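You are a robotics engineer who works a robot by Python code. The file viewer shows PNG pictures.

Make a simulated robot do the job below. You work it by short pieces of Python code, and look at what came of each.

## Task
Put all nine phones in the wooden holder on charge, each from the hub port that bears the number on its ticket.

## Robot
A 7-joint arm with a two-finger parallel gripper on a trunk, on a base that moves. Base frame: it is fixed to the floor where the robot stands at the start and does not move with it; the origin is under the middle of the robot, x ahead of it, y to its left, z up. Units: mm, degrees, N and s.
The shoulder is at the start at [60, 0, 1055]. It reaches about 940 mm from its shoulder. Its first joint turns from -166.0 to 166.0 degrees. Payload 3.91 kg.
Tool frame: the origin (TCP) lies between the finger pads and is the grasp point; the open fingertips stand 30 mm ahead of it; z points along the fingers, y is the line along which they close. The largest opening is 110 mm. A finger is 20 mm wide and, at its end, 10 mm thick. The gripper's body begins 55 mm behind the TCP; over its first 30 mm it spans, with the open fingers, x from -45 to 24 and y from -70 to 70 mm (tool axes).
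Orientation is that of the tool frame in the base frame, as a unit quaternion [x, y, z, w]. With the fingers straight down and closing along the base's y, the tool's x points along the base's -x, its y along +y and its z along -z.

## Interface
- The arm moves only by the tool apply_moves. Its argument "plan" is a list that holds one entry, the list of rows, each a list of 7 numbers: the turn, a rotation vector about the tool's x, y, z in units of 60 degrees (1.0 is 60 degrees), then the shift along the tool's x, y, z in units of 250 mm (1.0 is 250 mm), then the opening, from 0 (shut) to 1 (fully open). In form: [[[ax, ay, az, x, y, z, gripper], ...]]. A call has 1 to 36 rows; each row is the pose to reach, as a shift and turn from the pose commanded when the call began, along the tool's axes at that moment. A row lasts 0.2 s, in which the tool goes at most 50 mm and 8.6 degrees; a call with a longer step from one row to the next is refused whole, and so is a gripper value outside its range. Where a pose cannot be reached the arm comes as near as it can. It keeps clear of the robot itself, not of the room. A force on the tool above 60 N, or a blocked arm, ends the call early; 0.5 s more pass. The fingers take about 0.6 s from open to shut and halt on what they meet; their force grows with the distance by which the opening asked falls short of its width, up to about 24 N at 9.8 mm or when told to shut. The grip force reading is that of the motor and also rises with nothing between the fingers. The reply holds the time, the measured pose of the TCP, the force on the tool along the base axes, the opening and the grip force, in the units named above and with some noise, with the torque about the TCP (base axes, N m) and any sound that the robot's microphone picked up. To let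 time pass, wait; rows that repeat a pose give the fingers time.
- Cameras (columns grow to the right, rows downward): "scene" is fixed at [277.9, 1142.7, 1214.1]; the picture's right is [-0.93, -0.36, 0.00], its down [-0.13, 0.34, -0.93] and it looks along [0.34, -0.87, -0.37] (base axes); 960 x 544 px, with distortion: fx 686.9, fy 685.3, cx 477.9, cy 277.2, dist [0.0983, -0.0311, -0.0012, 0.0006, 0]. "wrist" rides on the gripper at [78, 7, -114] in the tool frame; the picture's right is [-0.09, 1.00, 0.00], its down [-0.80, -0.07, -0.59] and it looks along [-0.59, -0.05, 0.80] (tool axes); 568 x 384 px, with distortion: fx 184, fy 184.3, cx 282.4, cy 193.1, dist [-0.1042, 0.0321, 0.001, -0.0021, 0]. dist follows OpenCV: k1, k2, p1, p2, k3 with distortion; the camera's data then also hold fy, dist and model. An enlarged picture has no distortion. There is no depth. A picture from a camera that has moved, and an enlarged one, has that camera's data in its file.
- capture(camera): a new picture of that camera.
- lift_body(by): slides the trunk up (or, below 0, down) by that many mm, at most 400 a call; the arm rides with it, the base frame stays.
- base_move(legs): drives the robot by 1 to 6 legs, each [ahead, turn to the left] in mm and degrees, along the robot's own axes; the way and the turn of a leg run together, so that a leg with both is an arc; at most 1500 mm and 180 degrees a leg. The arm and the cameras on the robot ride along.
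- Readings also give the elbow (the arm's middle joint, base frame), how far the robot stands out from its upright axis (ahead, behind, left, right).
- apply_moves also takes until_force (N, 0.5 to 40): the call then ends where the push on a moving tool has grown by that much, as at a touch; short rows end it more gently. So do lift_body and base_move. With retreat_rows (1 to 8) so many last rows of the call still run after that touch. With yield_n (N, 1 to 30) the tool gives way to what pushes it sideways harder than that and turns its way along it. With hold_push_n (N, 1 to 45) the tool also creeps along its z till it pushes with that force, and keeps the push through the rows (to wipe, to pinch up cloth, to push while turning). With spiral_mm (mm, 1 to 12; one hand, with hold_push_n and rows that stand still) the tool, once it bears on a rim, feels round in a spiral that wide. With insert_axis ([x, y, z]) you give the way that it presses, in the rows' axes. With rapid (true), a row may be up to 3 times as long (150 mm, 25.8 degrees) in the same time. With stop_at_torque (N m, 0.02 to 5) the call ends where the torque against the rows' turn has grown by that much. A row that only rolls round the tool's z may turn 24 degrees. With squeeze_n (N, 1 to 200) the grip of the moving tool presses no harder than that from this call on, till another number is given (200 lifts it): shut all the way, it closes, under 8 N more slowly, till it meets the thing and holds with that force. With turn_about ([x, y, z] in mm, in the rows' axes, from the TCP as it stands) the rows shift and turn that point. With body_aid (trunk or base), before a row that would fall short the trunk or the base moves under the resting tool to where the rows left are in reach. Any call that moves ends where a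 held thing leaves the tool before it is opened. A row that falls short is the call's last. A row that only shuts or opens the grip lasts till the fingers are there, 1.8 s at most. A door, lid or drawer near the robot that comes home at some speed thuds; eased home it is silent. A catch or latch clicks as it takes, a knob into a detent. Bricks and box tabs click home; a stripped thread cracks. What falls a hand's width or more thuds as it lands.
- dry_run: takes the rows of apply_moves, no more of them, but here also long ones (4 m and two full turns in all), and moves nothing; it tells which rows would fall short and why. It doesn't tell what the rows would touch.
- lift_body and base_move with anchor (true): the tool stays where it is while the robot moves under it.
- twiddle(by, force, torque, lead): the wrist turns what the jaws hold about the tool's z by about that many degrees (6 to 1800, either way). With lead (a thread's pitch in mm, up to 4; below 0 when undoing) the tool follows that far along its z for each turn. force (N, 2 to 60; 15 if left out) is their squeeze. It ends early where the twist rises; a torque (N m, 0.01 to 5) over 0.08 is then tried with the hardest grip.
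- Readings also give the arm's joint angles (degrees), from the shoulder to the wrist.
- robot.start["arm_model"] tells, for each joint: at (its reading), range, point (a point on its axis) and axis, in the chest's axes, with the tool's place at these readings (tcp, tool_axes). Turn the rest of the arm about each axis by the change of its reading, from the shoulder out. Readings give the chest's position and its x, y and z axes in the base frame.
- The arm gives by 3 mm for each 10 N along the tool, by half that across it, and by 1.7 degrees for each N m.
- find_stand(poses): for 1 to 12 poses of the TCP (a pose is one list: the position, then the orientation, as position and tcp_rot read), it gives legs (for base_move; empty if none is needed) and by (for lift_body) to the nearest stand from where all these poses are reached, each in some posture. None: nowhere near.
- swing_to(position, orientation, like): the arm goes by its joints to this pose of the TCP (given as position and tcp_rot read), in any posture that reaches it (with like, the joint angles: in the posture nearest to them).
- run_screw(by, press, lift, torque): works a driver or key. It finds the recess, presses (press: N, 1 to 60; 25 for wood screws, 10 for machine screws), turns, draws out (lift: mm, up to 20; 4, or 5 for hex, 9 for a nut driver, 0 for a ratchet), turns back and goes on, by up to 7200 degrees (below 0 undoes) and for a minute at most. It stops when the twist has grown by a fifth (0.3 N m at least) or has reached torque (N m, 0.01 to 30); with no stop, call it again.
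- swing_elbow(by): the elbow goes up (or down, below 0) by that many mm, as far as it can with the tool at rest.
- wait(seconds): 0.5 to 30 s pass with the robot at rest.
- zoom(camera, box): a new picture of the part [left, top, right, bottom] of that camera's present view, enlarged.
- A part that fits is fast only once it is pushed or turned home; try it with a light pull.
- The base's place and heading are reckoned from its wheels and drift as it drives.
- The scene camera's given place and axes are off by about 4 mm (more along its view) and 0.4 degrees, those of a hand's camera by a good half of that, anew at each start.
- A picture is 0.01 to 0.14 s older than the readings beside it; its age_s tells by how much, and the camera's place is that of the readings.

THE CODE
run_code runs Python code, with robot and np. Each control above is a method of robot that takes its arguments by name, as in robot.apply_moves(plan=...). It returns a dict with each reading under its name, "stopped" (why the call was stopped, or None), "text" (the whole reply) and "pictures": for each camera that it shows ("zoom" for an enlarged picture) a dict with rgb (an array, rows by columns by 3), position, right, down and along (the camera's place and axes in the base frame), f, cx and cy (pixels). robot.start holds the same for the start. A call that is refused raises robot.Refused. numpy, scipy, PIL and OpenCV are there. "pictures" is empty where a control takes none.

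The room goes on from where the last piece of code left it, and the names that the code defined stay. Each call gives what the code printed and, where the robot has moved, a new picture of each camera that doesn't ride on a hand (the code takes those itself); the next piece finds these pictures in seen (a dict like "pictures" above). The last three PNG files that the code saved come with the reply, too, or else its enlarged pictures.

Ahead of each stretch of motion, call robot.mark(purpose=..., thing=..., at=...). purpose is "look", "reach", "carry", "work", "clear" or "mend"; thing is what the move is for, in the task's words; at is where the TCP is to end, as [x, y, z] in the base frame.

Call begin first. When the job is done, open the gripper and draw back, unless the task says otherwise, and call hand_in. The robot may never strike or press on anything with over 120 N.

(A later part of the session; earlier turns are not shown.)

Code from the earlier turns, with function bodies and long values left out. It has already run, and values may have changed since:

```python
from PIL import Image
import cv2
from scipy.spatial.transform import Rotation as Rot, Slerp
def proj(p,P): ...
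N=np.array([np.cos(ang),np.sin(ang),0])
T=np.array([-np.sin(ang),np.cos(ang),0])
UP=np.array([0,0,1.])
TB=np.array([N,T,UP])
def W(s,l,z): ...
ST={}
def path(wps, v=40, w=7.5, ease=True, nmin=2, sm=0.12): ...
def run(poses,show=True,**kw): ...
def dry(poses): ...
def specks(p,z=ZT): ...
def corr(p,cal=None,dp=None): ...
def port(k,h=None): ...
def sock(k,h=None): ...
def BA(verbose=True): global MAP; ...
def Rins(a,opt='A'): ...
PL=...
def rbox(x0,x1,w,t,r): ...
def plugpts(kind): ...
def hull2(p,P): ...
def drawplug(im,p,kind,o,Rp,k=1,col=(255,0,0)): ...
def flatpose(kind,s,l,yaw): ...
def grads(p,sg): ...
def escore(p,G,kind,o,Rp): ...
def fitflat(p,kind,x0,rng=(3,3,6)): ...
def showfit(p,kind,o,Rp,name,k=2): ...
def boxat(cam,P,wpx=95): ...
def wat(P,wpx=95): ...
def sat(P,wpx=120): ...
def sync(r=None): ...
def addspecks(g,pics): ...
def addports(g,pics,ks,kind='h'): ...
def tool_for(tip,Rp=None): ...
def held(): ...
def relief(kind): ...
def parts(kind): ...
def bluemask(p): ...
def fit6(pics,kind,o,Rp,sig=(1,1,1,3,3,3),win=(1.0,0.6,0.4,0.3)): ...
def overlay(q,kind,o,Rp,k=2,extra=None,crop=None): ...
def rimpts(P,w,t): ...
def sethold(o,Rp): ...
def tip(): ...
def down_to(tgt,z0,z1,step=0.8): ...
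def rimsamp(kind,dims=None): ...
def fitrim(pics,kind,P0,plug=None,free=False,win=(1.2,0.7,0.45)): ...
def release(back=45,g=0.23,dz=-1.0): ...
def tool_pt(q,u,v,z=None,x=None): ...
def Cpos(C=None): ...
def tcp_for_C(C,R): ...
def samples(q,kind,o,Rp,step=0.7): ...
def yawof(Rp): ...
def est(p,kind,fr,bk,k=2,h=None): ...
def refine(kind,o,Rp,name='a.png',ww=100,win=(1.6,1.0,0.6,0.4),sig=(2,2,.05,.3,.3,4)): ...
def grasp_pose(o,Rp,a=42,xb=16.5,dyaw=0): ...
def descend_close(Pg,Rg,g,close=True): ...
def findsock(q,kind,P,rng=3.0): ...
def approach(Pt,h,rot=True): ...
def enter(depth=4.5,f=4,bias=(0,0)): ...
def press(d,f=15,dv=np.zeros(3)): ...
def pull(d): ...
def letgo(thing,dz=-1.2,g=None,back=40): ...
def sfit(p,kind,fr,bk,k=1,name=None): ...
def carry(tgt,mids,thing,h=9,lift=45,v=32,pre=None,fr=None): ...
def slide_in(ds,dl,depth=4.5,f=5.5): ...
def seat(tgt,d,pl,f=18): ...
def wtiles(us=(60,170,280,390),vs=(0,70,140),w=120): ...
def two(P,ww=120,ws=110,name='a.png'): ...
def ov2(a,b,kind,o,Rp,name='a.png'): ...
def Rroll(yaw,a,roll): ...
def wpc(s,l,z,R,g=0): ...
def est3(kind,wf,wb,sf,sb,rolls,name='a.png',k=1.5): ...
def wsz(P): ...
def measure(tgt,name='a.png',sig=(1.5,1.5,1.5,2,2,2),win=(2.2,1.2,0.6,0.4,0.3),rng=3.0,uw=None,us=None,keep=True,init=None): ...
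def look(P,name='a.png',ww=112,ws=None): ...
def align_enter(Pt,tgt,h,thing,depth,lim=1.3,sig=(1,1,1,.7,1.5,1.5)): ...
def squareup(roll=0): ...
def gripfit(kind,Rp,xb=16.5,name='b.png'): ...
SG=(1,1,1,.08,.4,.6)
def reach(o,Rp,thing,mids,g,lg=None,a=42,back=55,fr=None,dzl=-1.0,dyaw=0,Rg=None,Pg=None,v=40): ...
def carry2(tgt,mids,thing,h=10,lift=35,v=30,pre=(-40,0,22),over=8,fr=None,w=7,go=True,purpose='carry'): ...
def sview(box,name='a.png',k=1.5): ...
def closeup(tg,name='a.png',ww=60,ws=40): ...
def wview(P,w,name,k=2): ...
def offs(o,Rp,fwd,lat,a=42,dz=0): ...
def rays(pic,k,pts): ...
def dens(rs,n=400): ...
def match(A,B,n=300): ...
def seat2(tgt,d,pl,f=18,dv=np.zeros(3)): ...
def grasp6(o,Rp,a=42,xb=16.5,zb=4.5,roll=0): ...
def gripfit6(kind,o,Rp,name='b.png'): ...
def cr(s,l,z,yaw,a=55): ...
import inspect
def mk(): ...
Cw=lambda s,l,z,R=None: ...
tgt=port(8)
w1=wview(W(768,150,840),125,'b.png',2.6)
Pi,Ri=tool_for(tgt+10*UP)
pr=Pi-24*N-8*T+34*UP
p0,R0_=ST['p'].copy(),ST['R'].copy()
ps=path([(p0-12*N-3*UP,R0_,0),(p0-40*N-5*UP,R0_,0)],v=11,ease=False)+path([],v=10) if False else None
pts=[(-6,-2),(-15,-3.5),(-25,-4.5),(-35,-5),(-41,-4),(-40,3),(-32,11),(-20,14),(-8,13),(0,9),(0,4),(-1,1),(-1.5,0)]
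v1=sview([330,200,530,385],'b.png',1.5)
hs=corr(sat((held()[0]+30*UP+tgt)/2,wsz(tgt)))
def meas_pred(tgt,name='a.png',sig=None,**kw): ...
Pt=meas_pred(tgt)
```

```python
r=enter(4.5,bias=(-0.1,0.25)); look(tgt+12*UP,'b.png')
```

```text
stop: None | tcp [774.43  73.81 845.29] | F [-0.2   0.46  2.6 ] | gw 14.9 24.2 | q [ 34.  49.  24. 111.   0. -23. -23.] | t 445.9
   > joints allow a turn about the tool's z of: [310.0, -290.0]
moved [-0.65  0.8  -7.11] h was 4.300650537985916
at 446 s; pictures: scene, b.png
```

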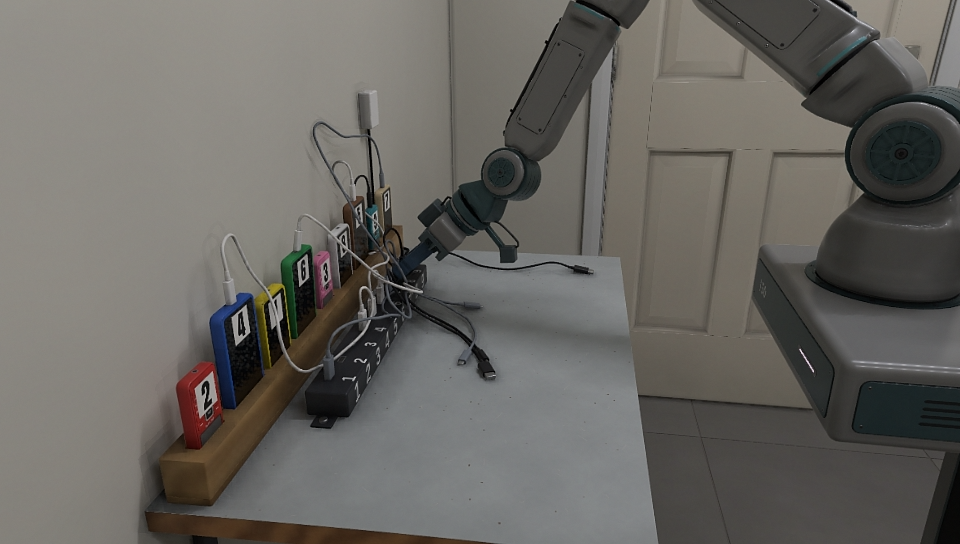

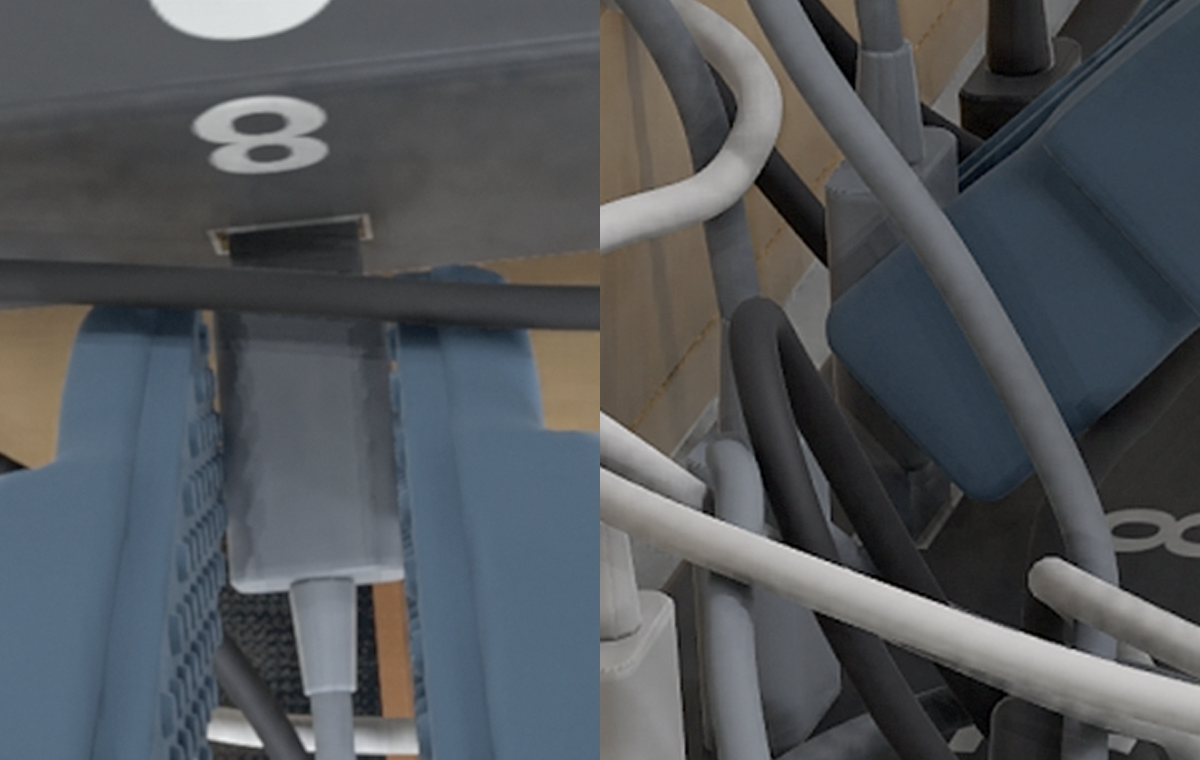

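```python
r=seat(tgt,12,6.8)
```

```text
stop: None | tcp [774.95  74.01 838.65] | F [-1.55 -0.46 12.9 ] | gw 14.9 24.4 | q [ 34.  51.  24. 111.  -0. -24. -24.] | t 448.5
   > joints allow a turn about the tool's z of: [310.0, -290.0]
   > heard: snap
moved [ 0.51  0.2  -6.64]
stop: None | tcp [775.99  75.16 839.32] | F [ 1.55 -2.62 -1.3 ] | gw 14.9 23.4 | q [ 34.  50.  23. 111.   0. -23. -24.] | t 449.6
   > mean force: [1.05, -2.17, -1.61]
   > joints allow a turn about the tool's z of: [310.0, -290.0]
moved [1.04 1.15 0.67]
at 450 s; pictures: scene, b.png
```

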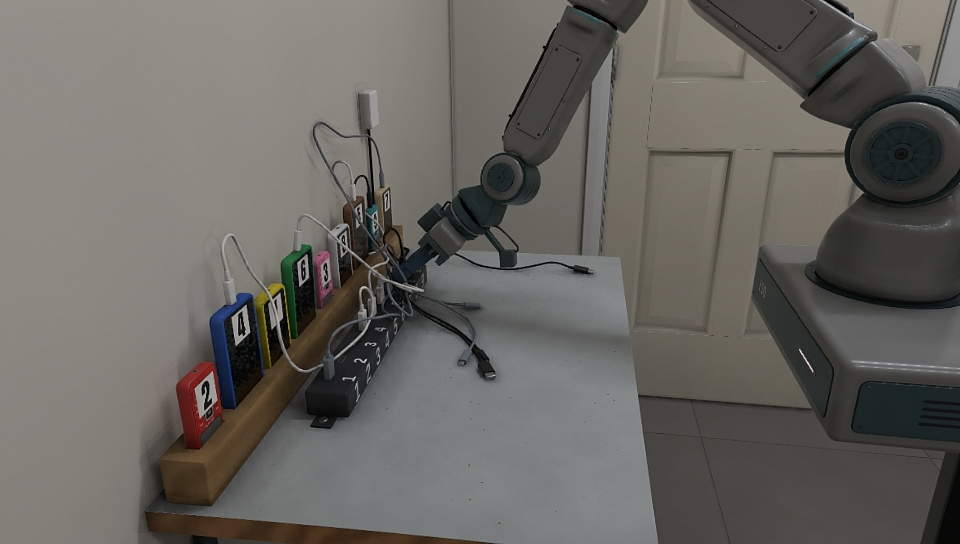

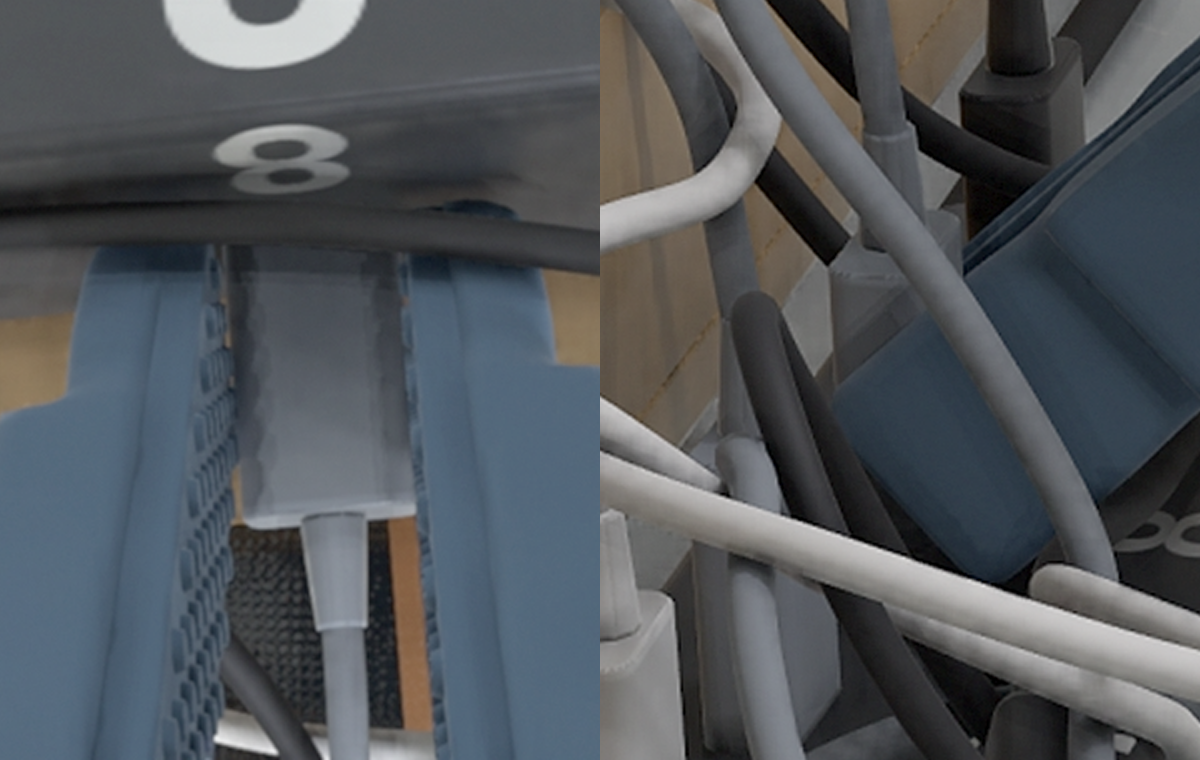

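```python
p0,R0_=ST['p'].copy(),ST['R'].copy(); g0=24/110
pb=p0-60*R0_[:,2]+8*UP; Pv=W(688,150,900)
R1_=Rot.from_rotvec(np.radians(8)*T).as_matrix()@R0_
print(TB@R1_[:,2],TB@R0_[:,2])
letgo('grey cable USB plug in hub port 8',dz=-1.2,back=60)
robot.mark(purpose='reach',thing='black cable barrel plug (for phone 2)',at=W(750,175,835).tolist())
r=run(path([(pb,R0_,g0),(Pv,R1_,.19)],v=30))
w1=wview(W(768,175,825),150,'b.png',2.6)
v1=sview([355,245,465,345],'a.png',1.6)
```

```text
[ 0.63 -0.02 -0.77] [ 0.74 -0.02 -0.68]
stop: None | tcp [688.25 151.9  898.41] | F [ 0.07 -0.12 -0.3 ] | gw 20.9 0.0 | q [ 24.  32.  20. 128.  16. -19. -25.] | t 452.2
   > joints allow a turn about the tool's z of: [300.0, -290.0]
at 452 s; pictures: scene, b.png, a.png
```

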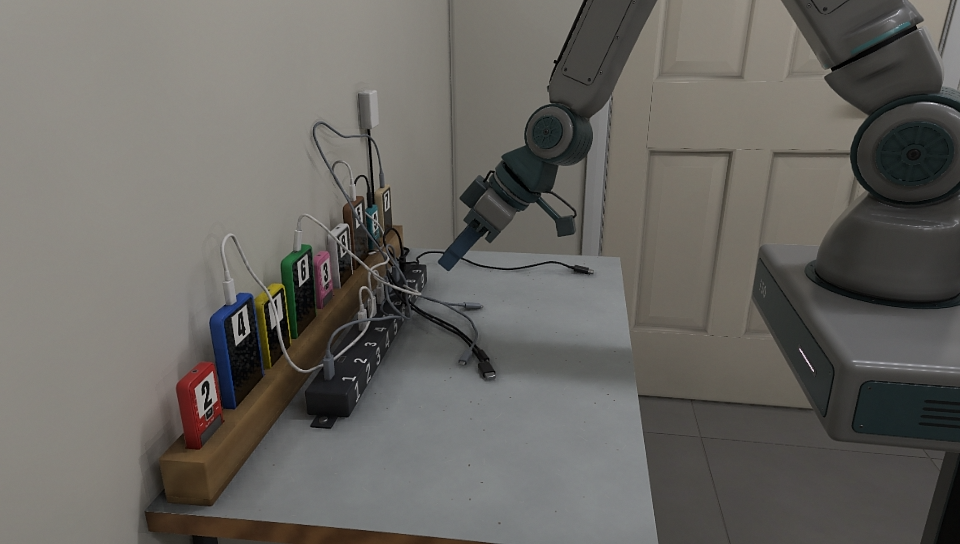

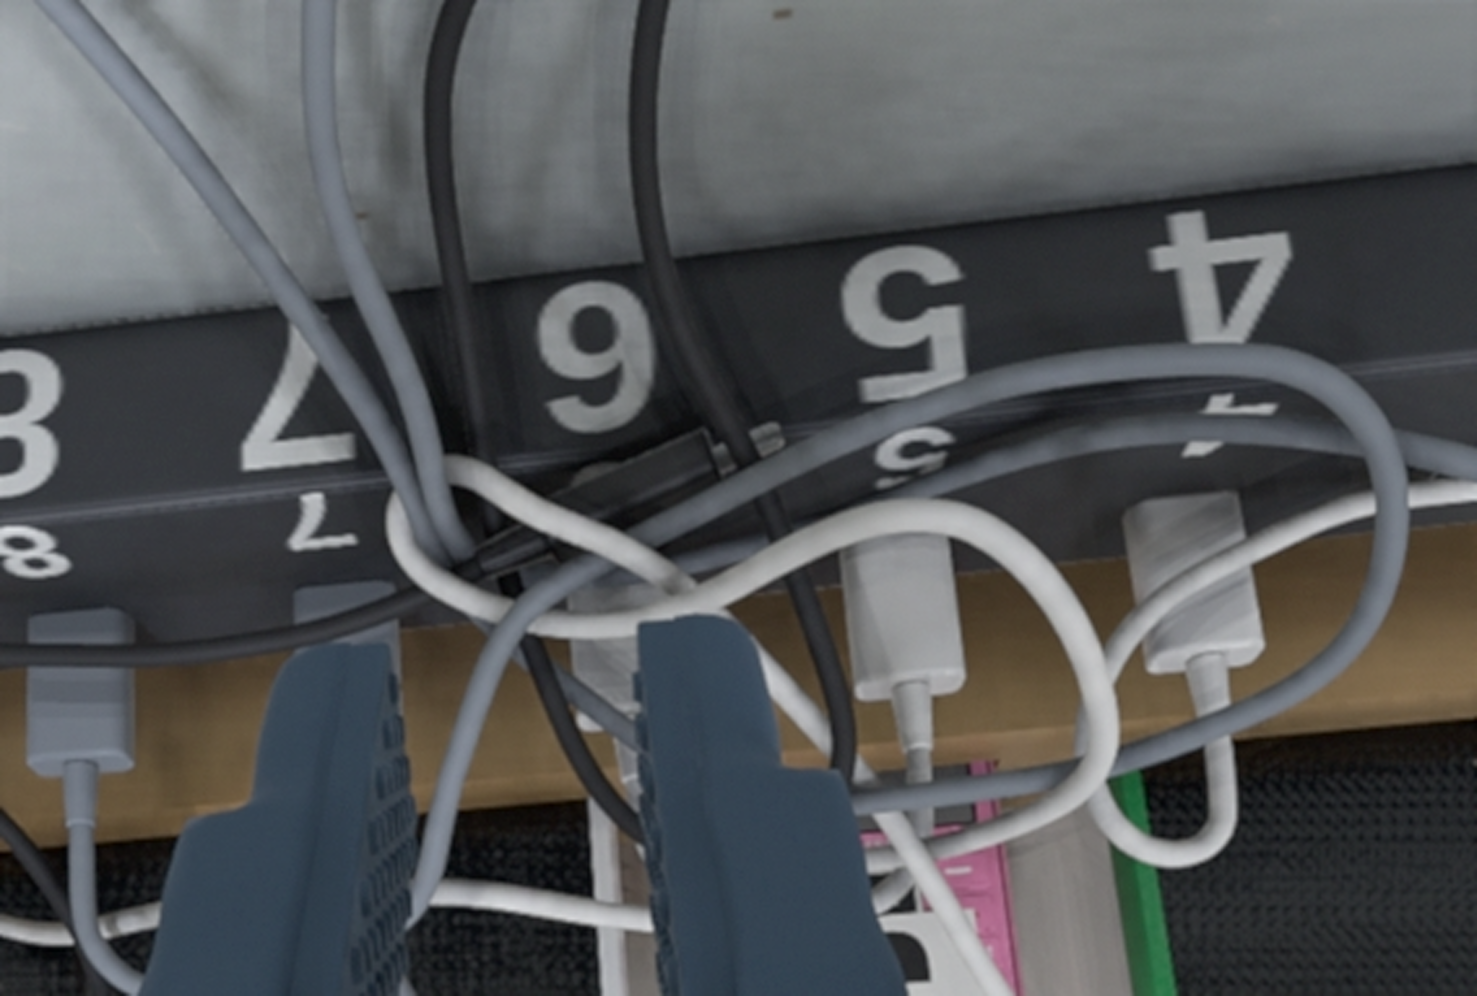

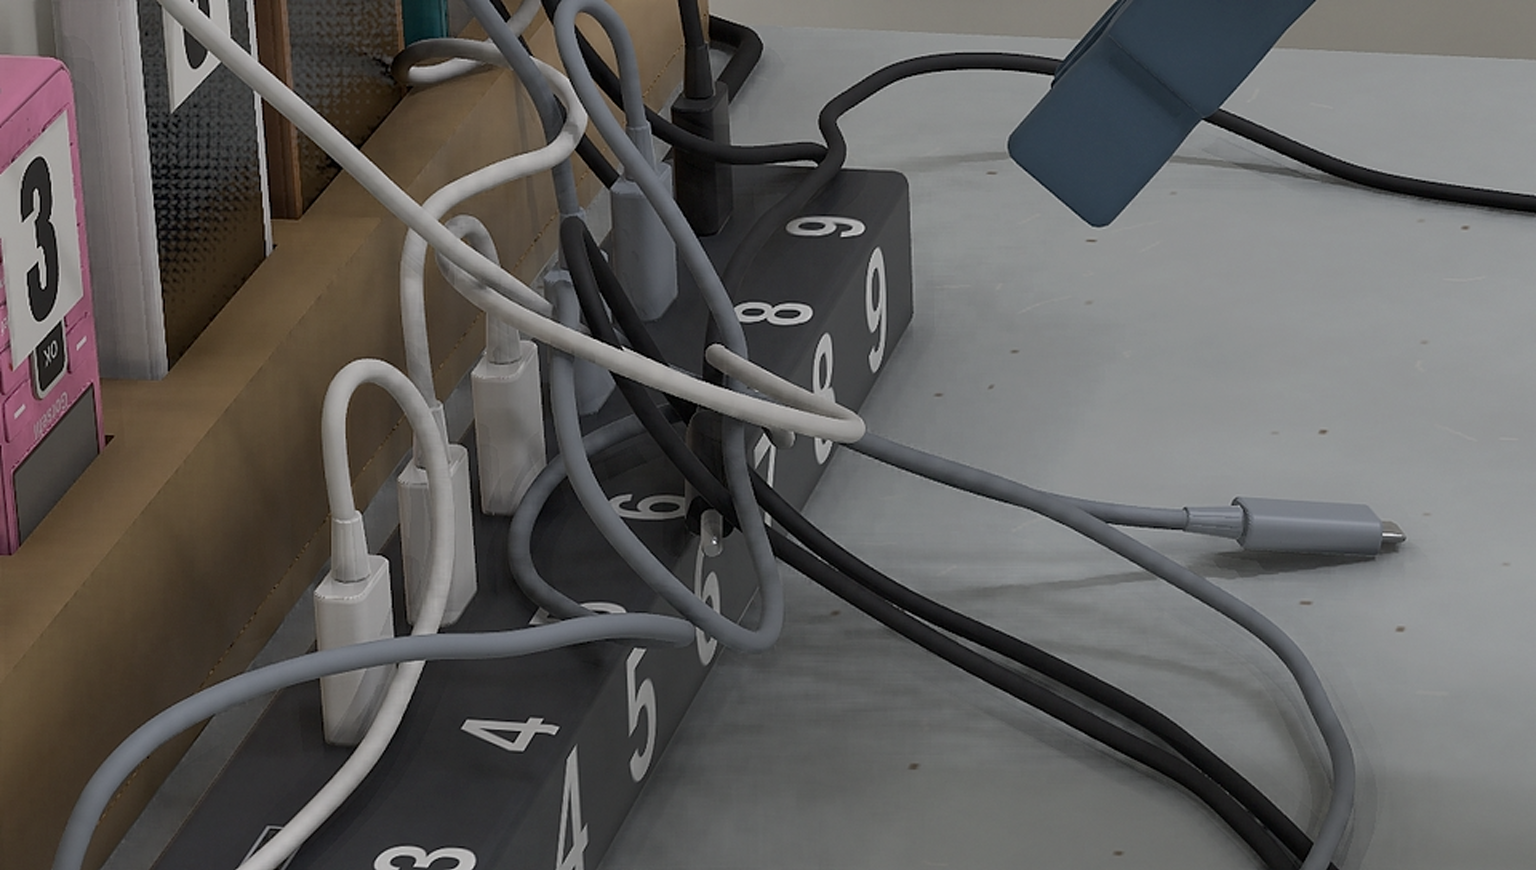

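```python
BUN2=dict(w=w1,s=v1)
c=robot.capture(camera='wrist'); Image.fromarray(cv2.resize(c['pictures']['wrist']['rgb'],None,fx=2,fy=2)).save('c.png')
v2=sview([420,310,520,390],'a.png',1.5)
try: w2=wview(W(670,240,785),170,'b.png',2.4)
except Exception as ex: print(ex)
```

```text
at 452 s; pictures: c.png, a.png, b.png
```

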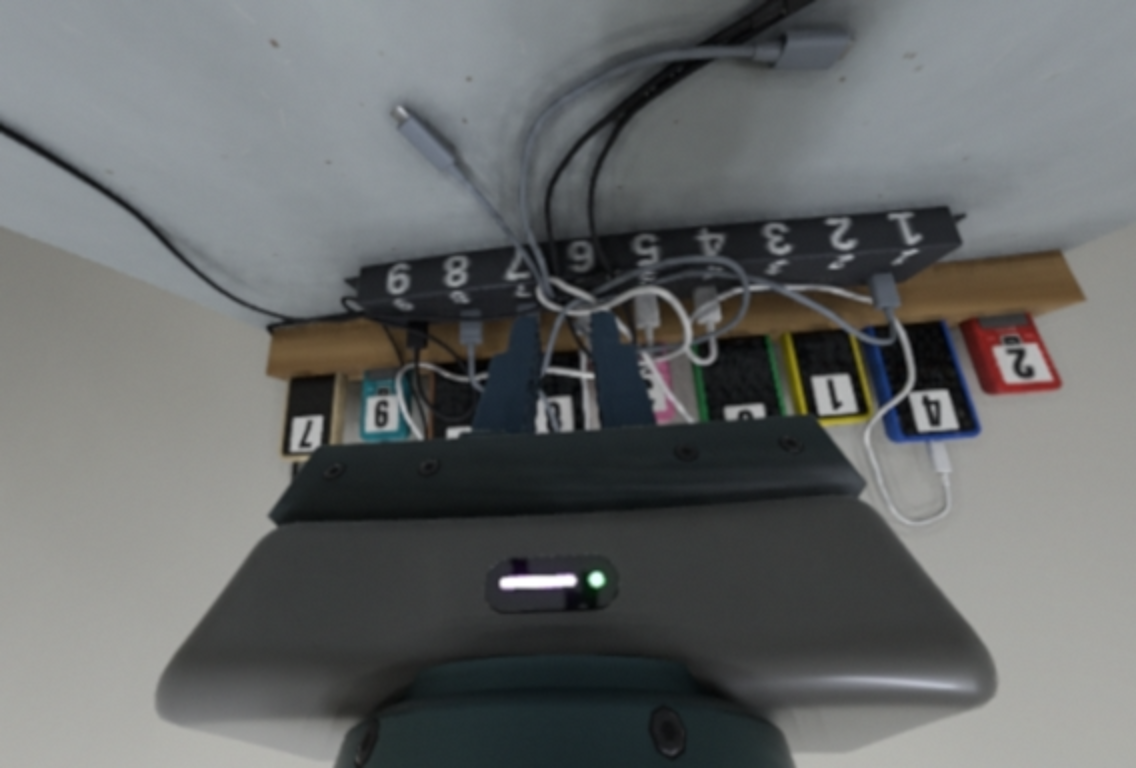

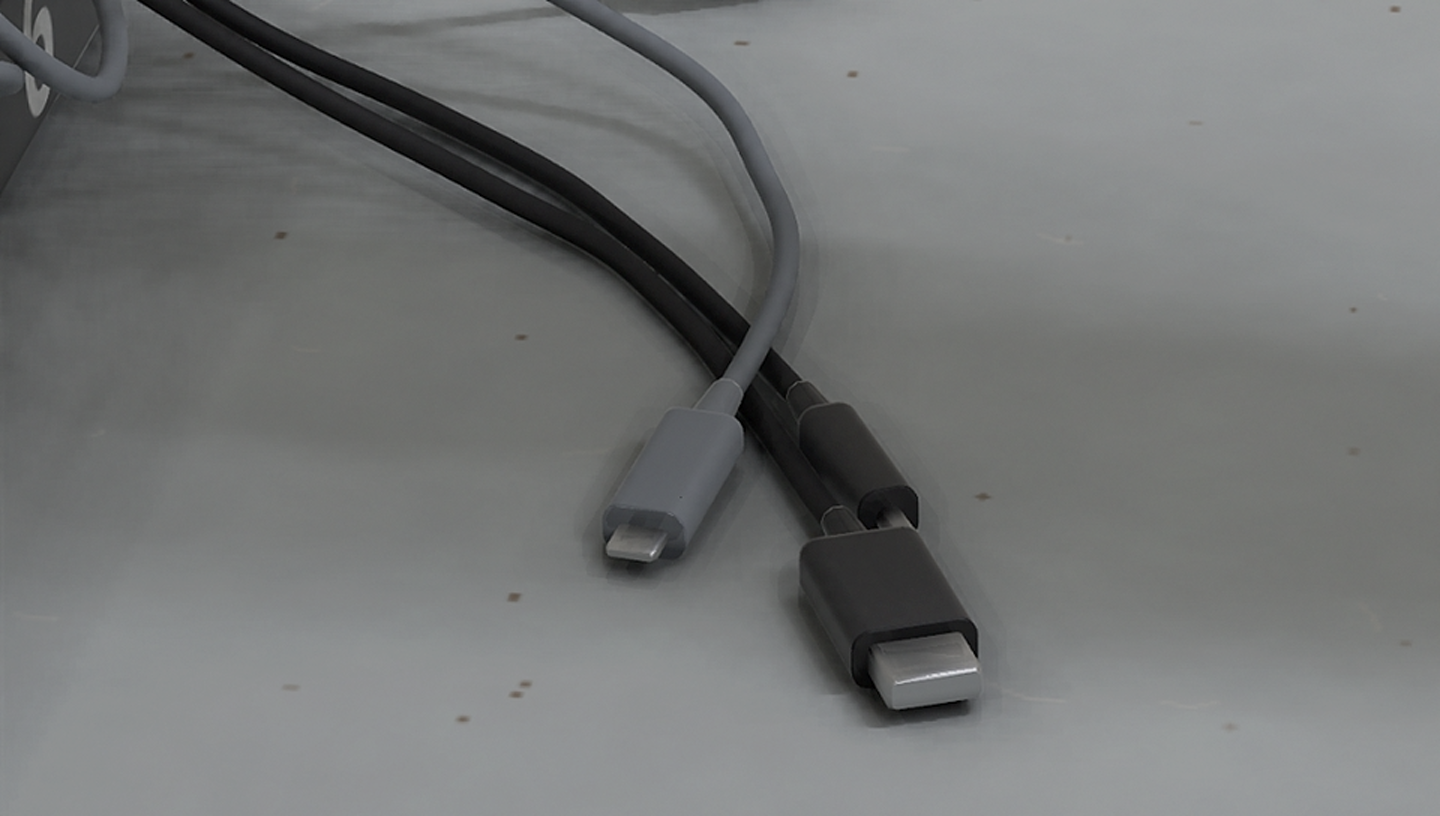

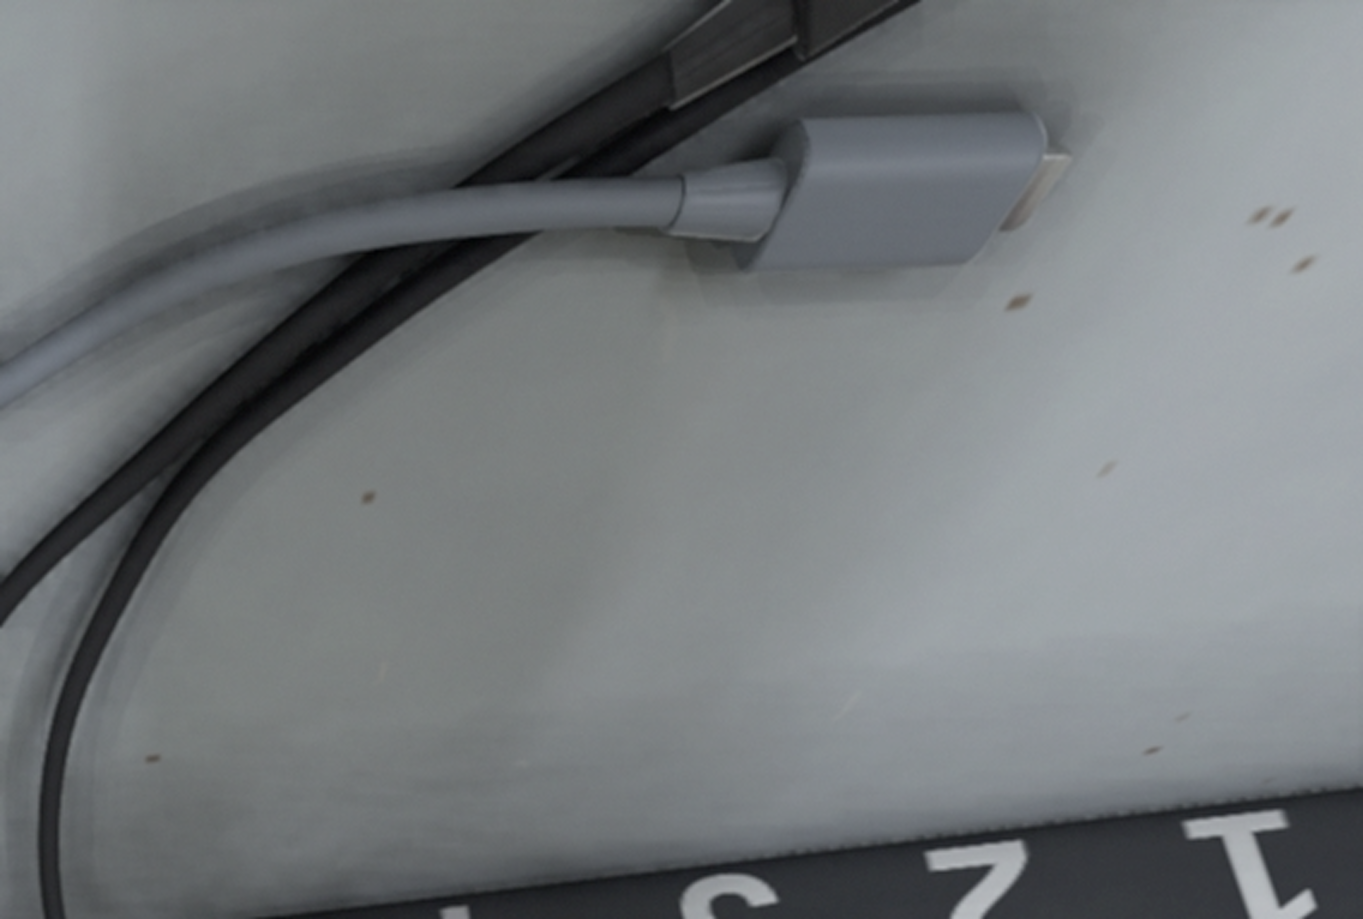

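```python
def tr3(B,wp,sp,kw=2.6,ks=1.6):
    X,Ln,dd=match(rays(B['w'],kw,wp),rays(B['s'],ks,sp)); return np.round(X).astype(int).tolist(),round(Ln),np.round(dd,1)
def pt3(B,wp,sp,kw=2.6,ks=1.6):
    (ow,dw),=rays(B['w'],kw,[wp]); (os_,ds),=rays(B['s'],ks,[sp]); t=np.linalg.lstsq(np.array([dw,-ds]).T,os_-ow,rcond=None)[0]
    a,b=ow+t[0]*dw,os_+t[1]*ds; return np.round(TB@(a+b)/2,1),round(float(np.linalg.norm(a-b)),1)
print('tip',pt3(BUN2,(780,435),(712,550)),'front',pt3(BUN2,(712,452),(708,515)),'rear',pt3(BUN2,(555,515),(705,428)))
print('G3',tr3(BUN2,[(440,850),(480,690),(530,600),(620,545),(760,475),(900,405),(1050,365),(1200,355),(1330,375),(1395,470),(1380,600),(1300,690),(1150,750),(1000,785),(860,800)],[(640,165),(680,230),(725,320),(738,400),(735,460),(765,550),(772,610),(750,640),(690,615),(620,550),(575,470),(562,380),(560,290)]))
print('W1a',tr3(BUN2,[(470,600),(560,625),(680,605),(800,545),(920,512),(1030,570),(1095,700),(1085,790),(990,835),(880,865)],[(715,352),(770,380),(830,412),(858,430),(820,425),(720,398),(620,360),(520,318),(450,270),(450,225)]))
a,b=two(W(685,95,786),110,100,'a.png')
```

```text
tip (array([762.7, 183.4, 816. ]), 0.2) front (array([765.1, 174.2, 817.1]), 1.7) rear (array([770.5, 152.1, 821.9]), 3.6)
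G3 ([[785, 132, 861], [776, 137, 850], [769, 144, 839], [764, 156, 831], [762, 170, 826], [756, 183, 824], [750, 197, 821], [746, 211, 821], [744, 226, 822], [741, 240, 827], [746, 251, 835], [756, 253, 845], [765, 248, 855], [771, 235, 860], [775, 220, 862], [779, 206, 862], [783, 191, 861]], 240, array([0.2, 0.4, 2.2]))
W1a ([[771, 141, 832], [767, 154, 838], [759, 167, 841], [749, 177, 842], [739, 189, 843], [736, 202, 847], [745, 212, 853], [757, 217, 859], [771, 218, 865], [783, 211, 866], [794, 201, 866]], 160, array([0.1, 0.4, 8.6]))
at 452 s; pictures: a.png
```

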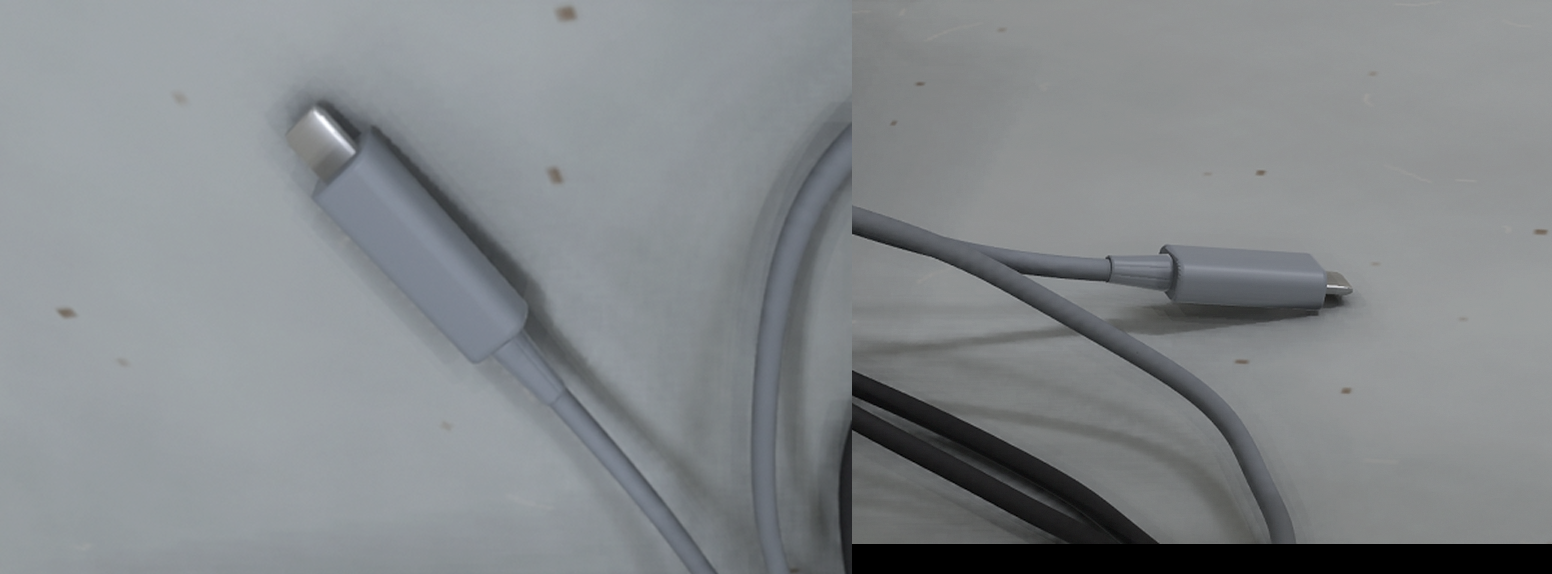

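```python
oS,RS=est3('G',(302,122),(560,398),(1350,283),(1108,269),(0,15,-15),'b.png')
```

```text
0 [-0.15  0.66 -0.53  0.85  0.9   0.93] [134, 126]
15 [ -0.75   0.32  -0.33 -14.91   0.47   0.54] [127, 127]
-15 [-0.14  0.77 -0.34 15.86  0.77  1.03] [134, 127]
len 40.83966639209355 shift [ 0.49 -0.13  0.45] o [667.74  90.87 783.85] yaw -152.9247440984116 pitch -12.49788356596916 roll 1.0592581104024947
at 452 s; pictures: b.png
```

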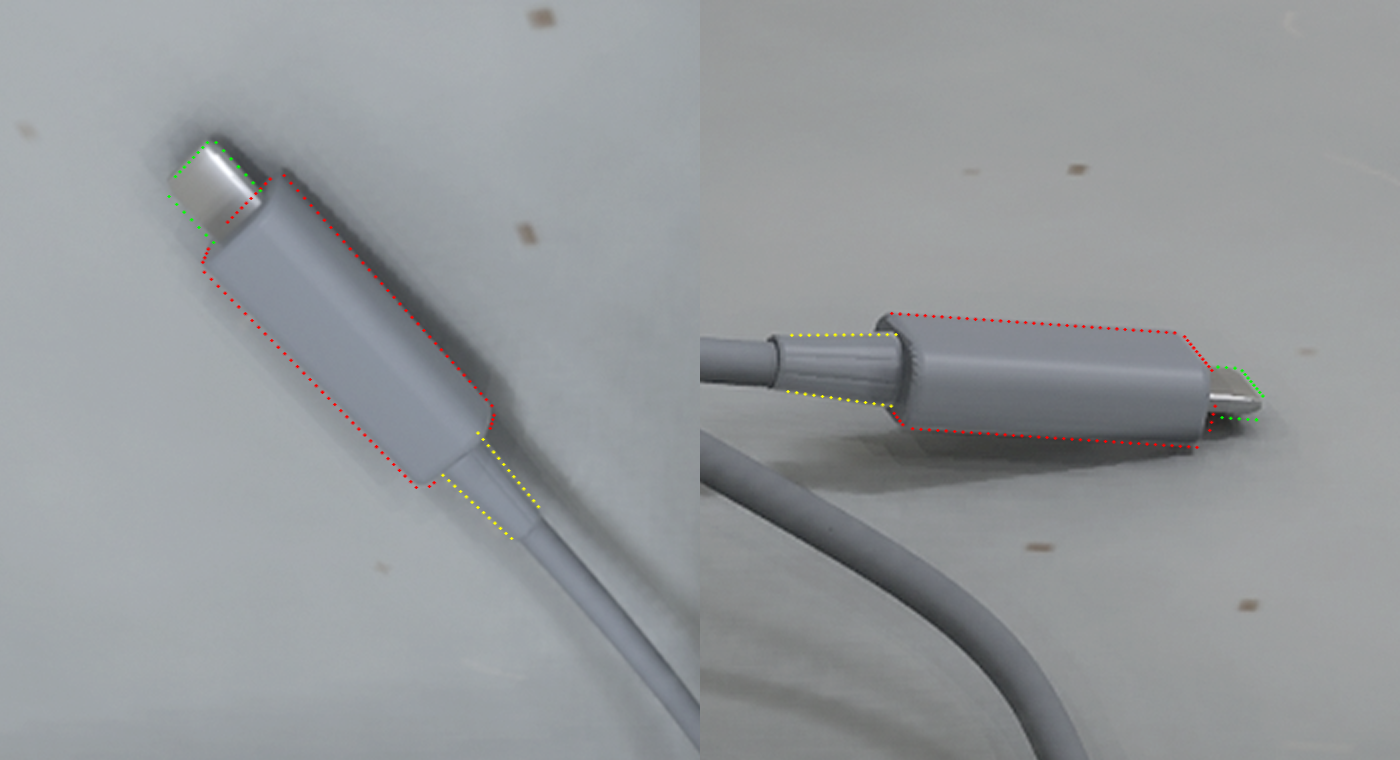

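```python
Pg,Rg,R1=grasp6(oS,RS,a=47,xb=17.5,zb=4.3)
p0,R0_=ST['p'].copy(),ST['R'].copy(); sl_=Slerp([0,1],Rot.from_matrix([R0_,Rg]))
ps=path([(W(675,120,885),sl_(.6).as_matrix(),.22),(Pg+45*UP-4*N,Rg,.22),(Pg+22*UP,Rg,.22)],v=35)
d=dry(ps)
if d['text'].startswith('every'):
    robot.mark(purpose='reach',thing='grey cable small plug (for phone 8)',at=Pg.tolist())
    r=run(ps)
    o2,R2=refine('G',oS,RS,'b.png',win=(2.5,1.6,1,.6,.4),sig=(2,2,.02,.2,.05,4))
    print(TB@Cpos())
```

```text
every row is in reach
stop: None | tcp [689.45 100.68 836.66] | F [-0.73  0.38  0.5 ] | gw 23.9 0.2 | q [ -5.  58. -16.  77.  -4.  71. -33.] | t 455.1
   > joints allow a turn about the tool's z of: [240.0, -170.0]
plug [668.5   90.04 783.93] -153.1 corr [-0.31  1.08  0.    0.02  0.   -0.14] [108]
[683.    98.32 805.78]
at 455 s; pictures: scene, b.png
```

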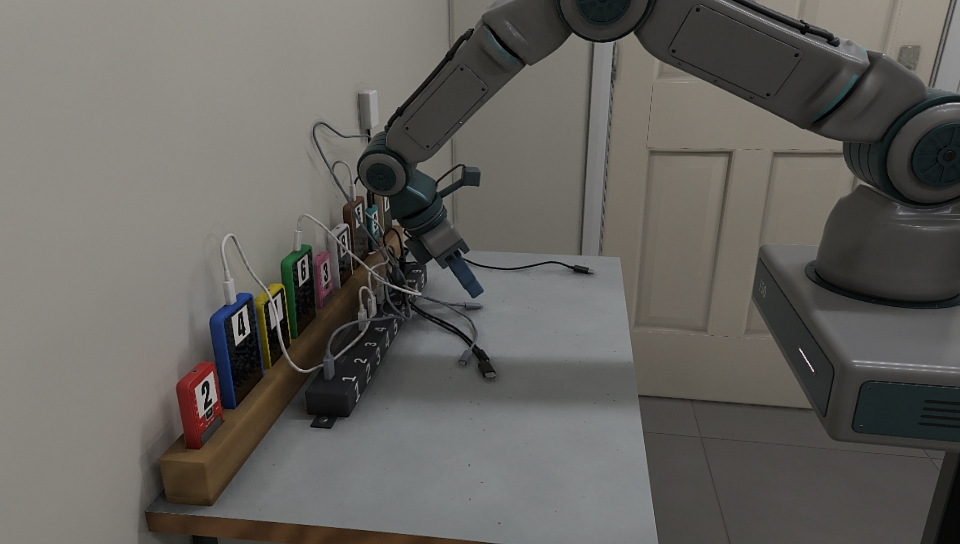

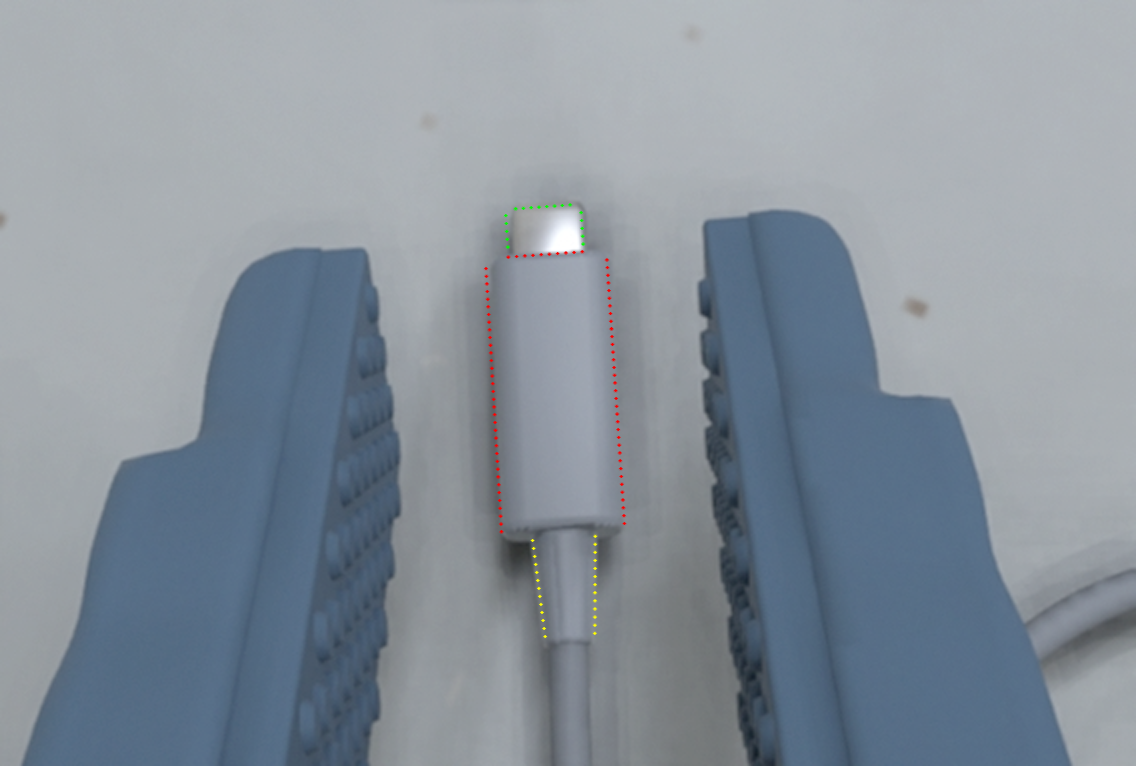

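```python
Pg,Rg,R1=grasp6(o2,R2,a=47,xb=17.8,zb=4.8)
r=run(path([(Pg+6*UP,Rg,.2),(Pg,Rg,.2)],v=7,w=4),until_force=3); print(TB@(ST['p']-Pg))
o3,R3=refine('G',o2,R2,'a.png',win=(2.5,1.6,1,.6,.4),sig=(2,2,.02,.2,.05,4))
if np.linalg.norm(ST['p']-Pg)<2.0 and np.linalg.norm(o3-o2)<2.5:
    r=run([(Pg,Rg,0)]*2)
    gripfit6('G',o3,R3,'b.png'); o_,R_=held(); print(TB@o_, 'xb',(o_-Cpos())@R_[:,0], 'zb',(o_-Cpos())@R_[:,2])
```

```text
stop: None | tcp [690.99 101.16 813.54] | F [ 0.13  1.   -0.4 ] | gw 22.1 0.0 | q [ -4.  61. -16.  76.  -3.  69. -32.] | t 456.7
   > joints allow a turn about the tool's z of: [240.0, -170.0]
[-0.21  0.54 -0.49]
plug [667.8   91.29 783.89] -154.4 corr [ 0.07 -1.43  0.    0.01  0.   -1.29] [121]
stop: None | tcp [691.51 101.97 814.43] | F [ 0.6   0.37 -0.2 ] | gw 10.4 23.9 | q [ -4.  61. -15.  76.  -3.  70. -32.] | t 457.2
   > joints allow a turn about the tool's z of: [240.0, -170.0]
grip corr [-0.83  0.07  0.    0.    0.    0.03] [62]
[ 6.5   1.02 38.89] [0.73 0.02 0.68]
[668.56  91.58 784.07] xb 18.154303137497042 zb 4.6534612623510805
at 457 s; pictures: scene, a.png, b.png
```

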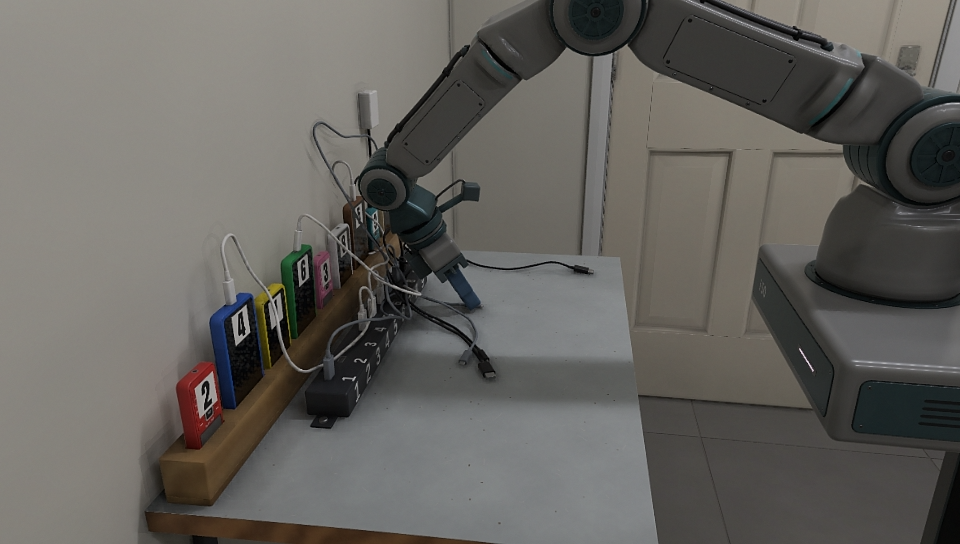

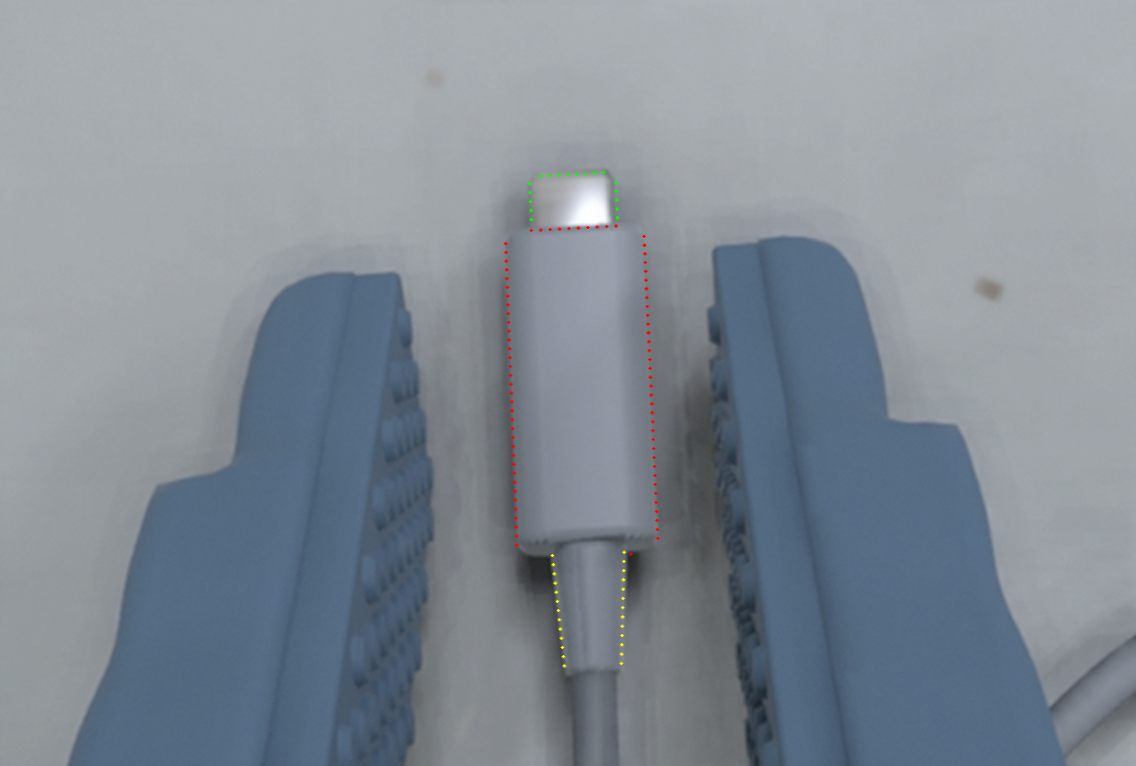

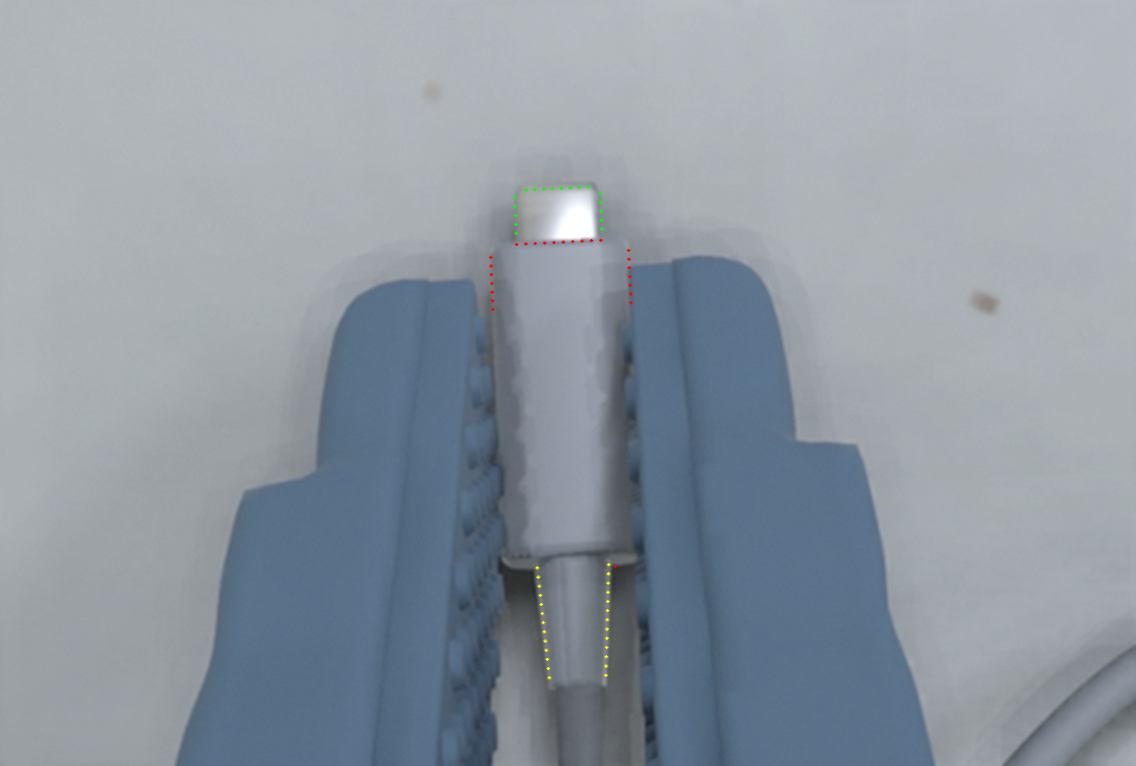

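```python
R0_=ST['R'].copy(); Cw=lambda s,l,z,R=None: (tcp_for_C(W(s,l,z),R0_ if R is None else R),R0_ if R is None else R,0)
robot.mark(purpose='carry',thing='grey cable small plug (draw out slack, then to phone 8)',at=tool_for(sock(8))[0].tolist())
r=run(path([Cw(676,95,795),Cw(645,84,803),Cw(580,62,808)],v=20),until_force=2.0); print(TB@Cpos())
v1=sview([330,215,500,365],'a.png',1.6)
```

```text
stop: stopped in row 5: the force on the tool changed by as much as was asked; the commanded pose now lies on the row's line, as far along as the tool got | tcp [634.26  79.15 837.24] | F [1.2  0.75 0.5 ] | gw 10.3 24.0 | q [ -4.  53. -18.  92.  -4.  62. -35.] | t 460.8
   > joints allow a turn about the tool's z of: [250.0, -180.0]
   > stopped in row 5: the force on the tool changed by as much as was asked; the commanded pose now lies on the row's line, as far along as the tool got
[628.08  77.06 806.29]
at 461 s; pictures: scene, a.png
```

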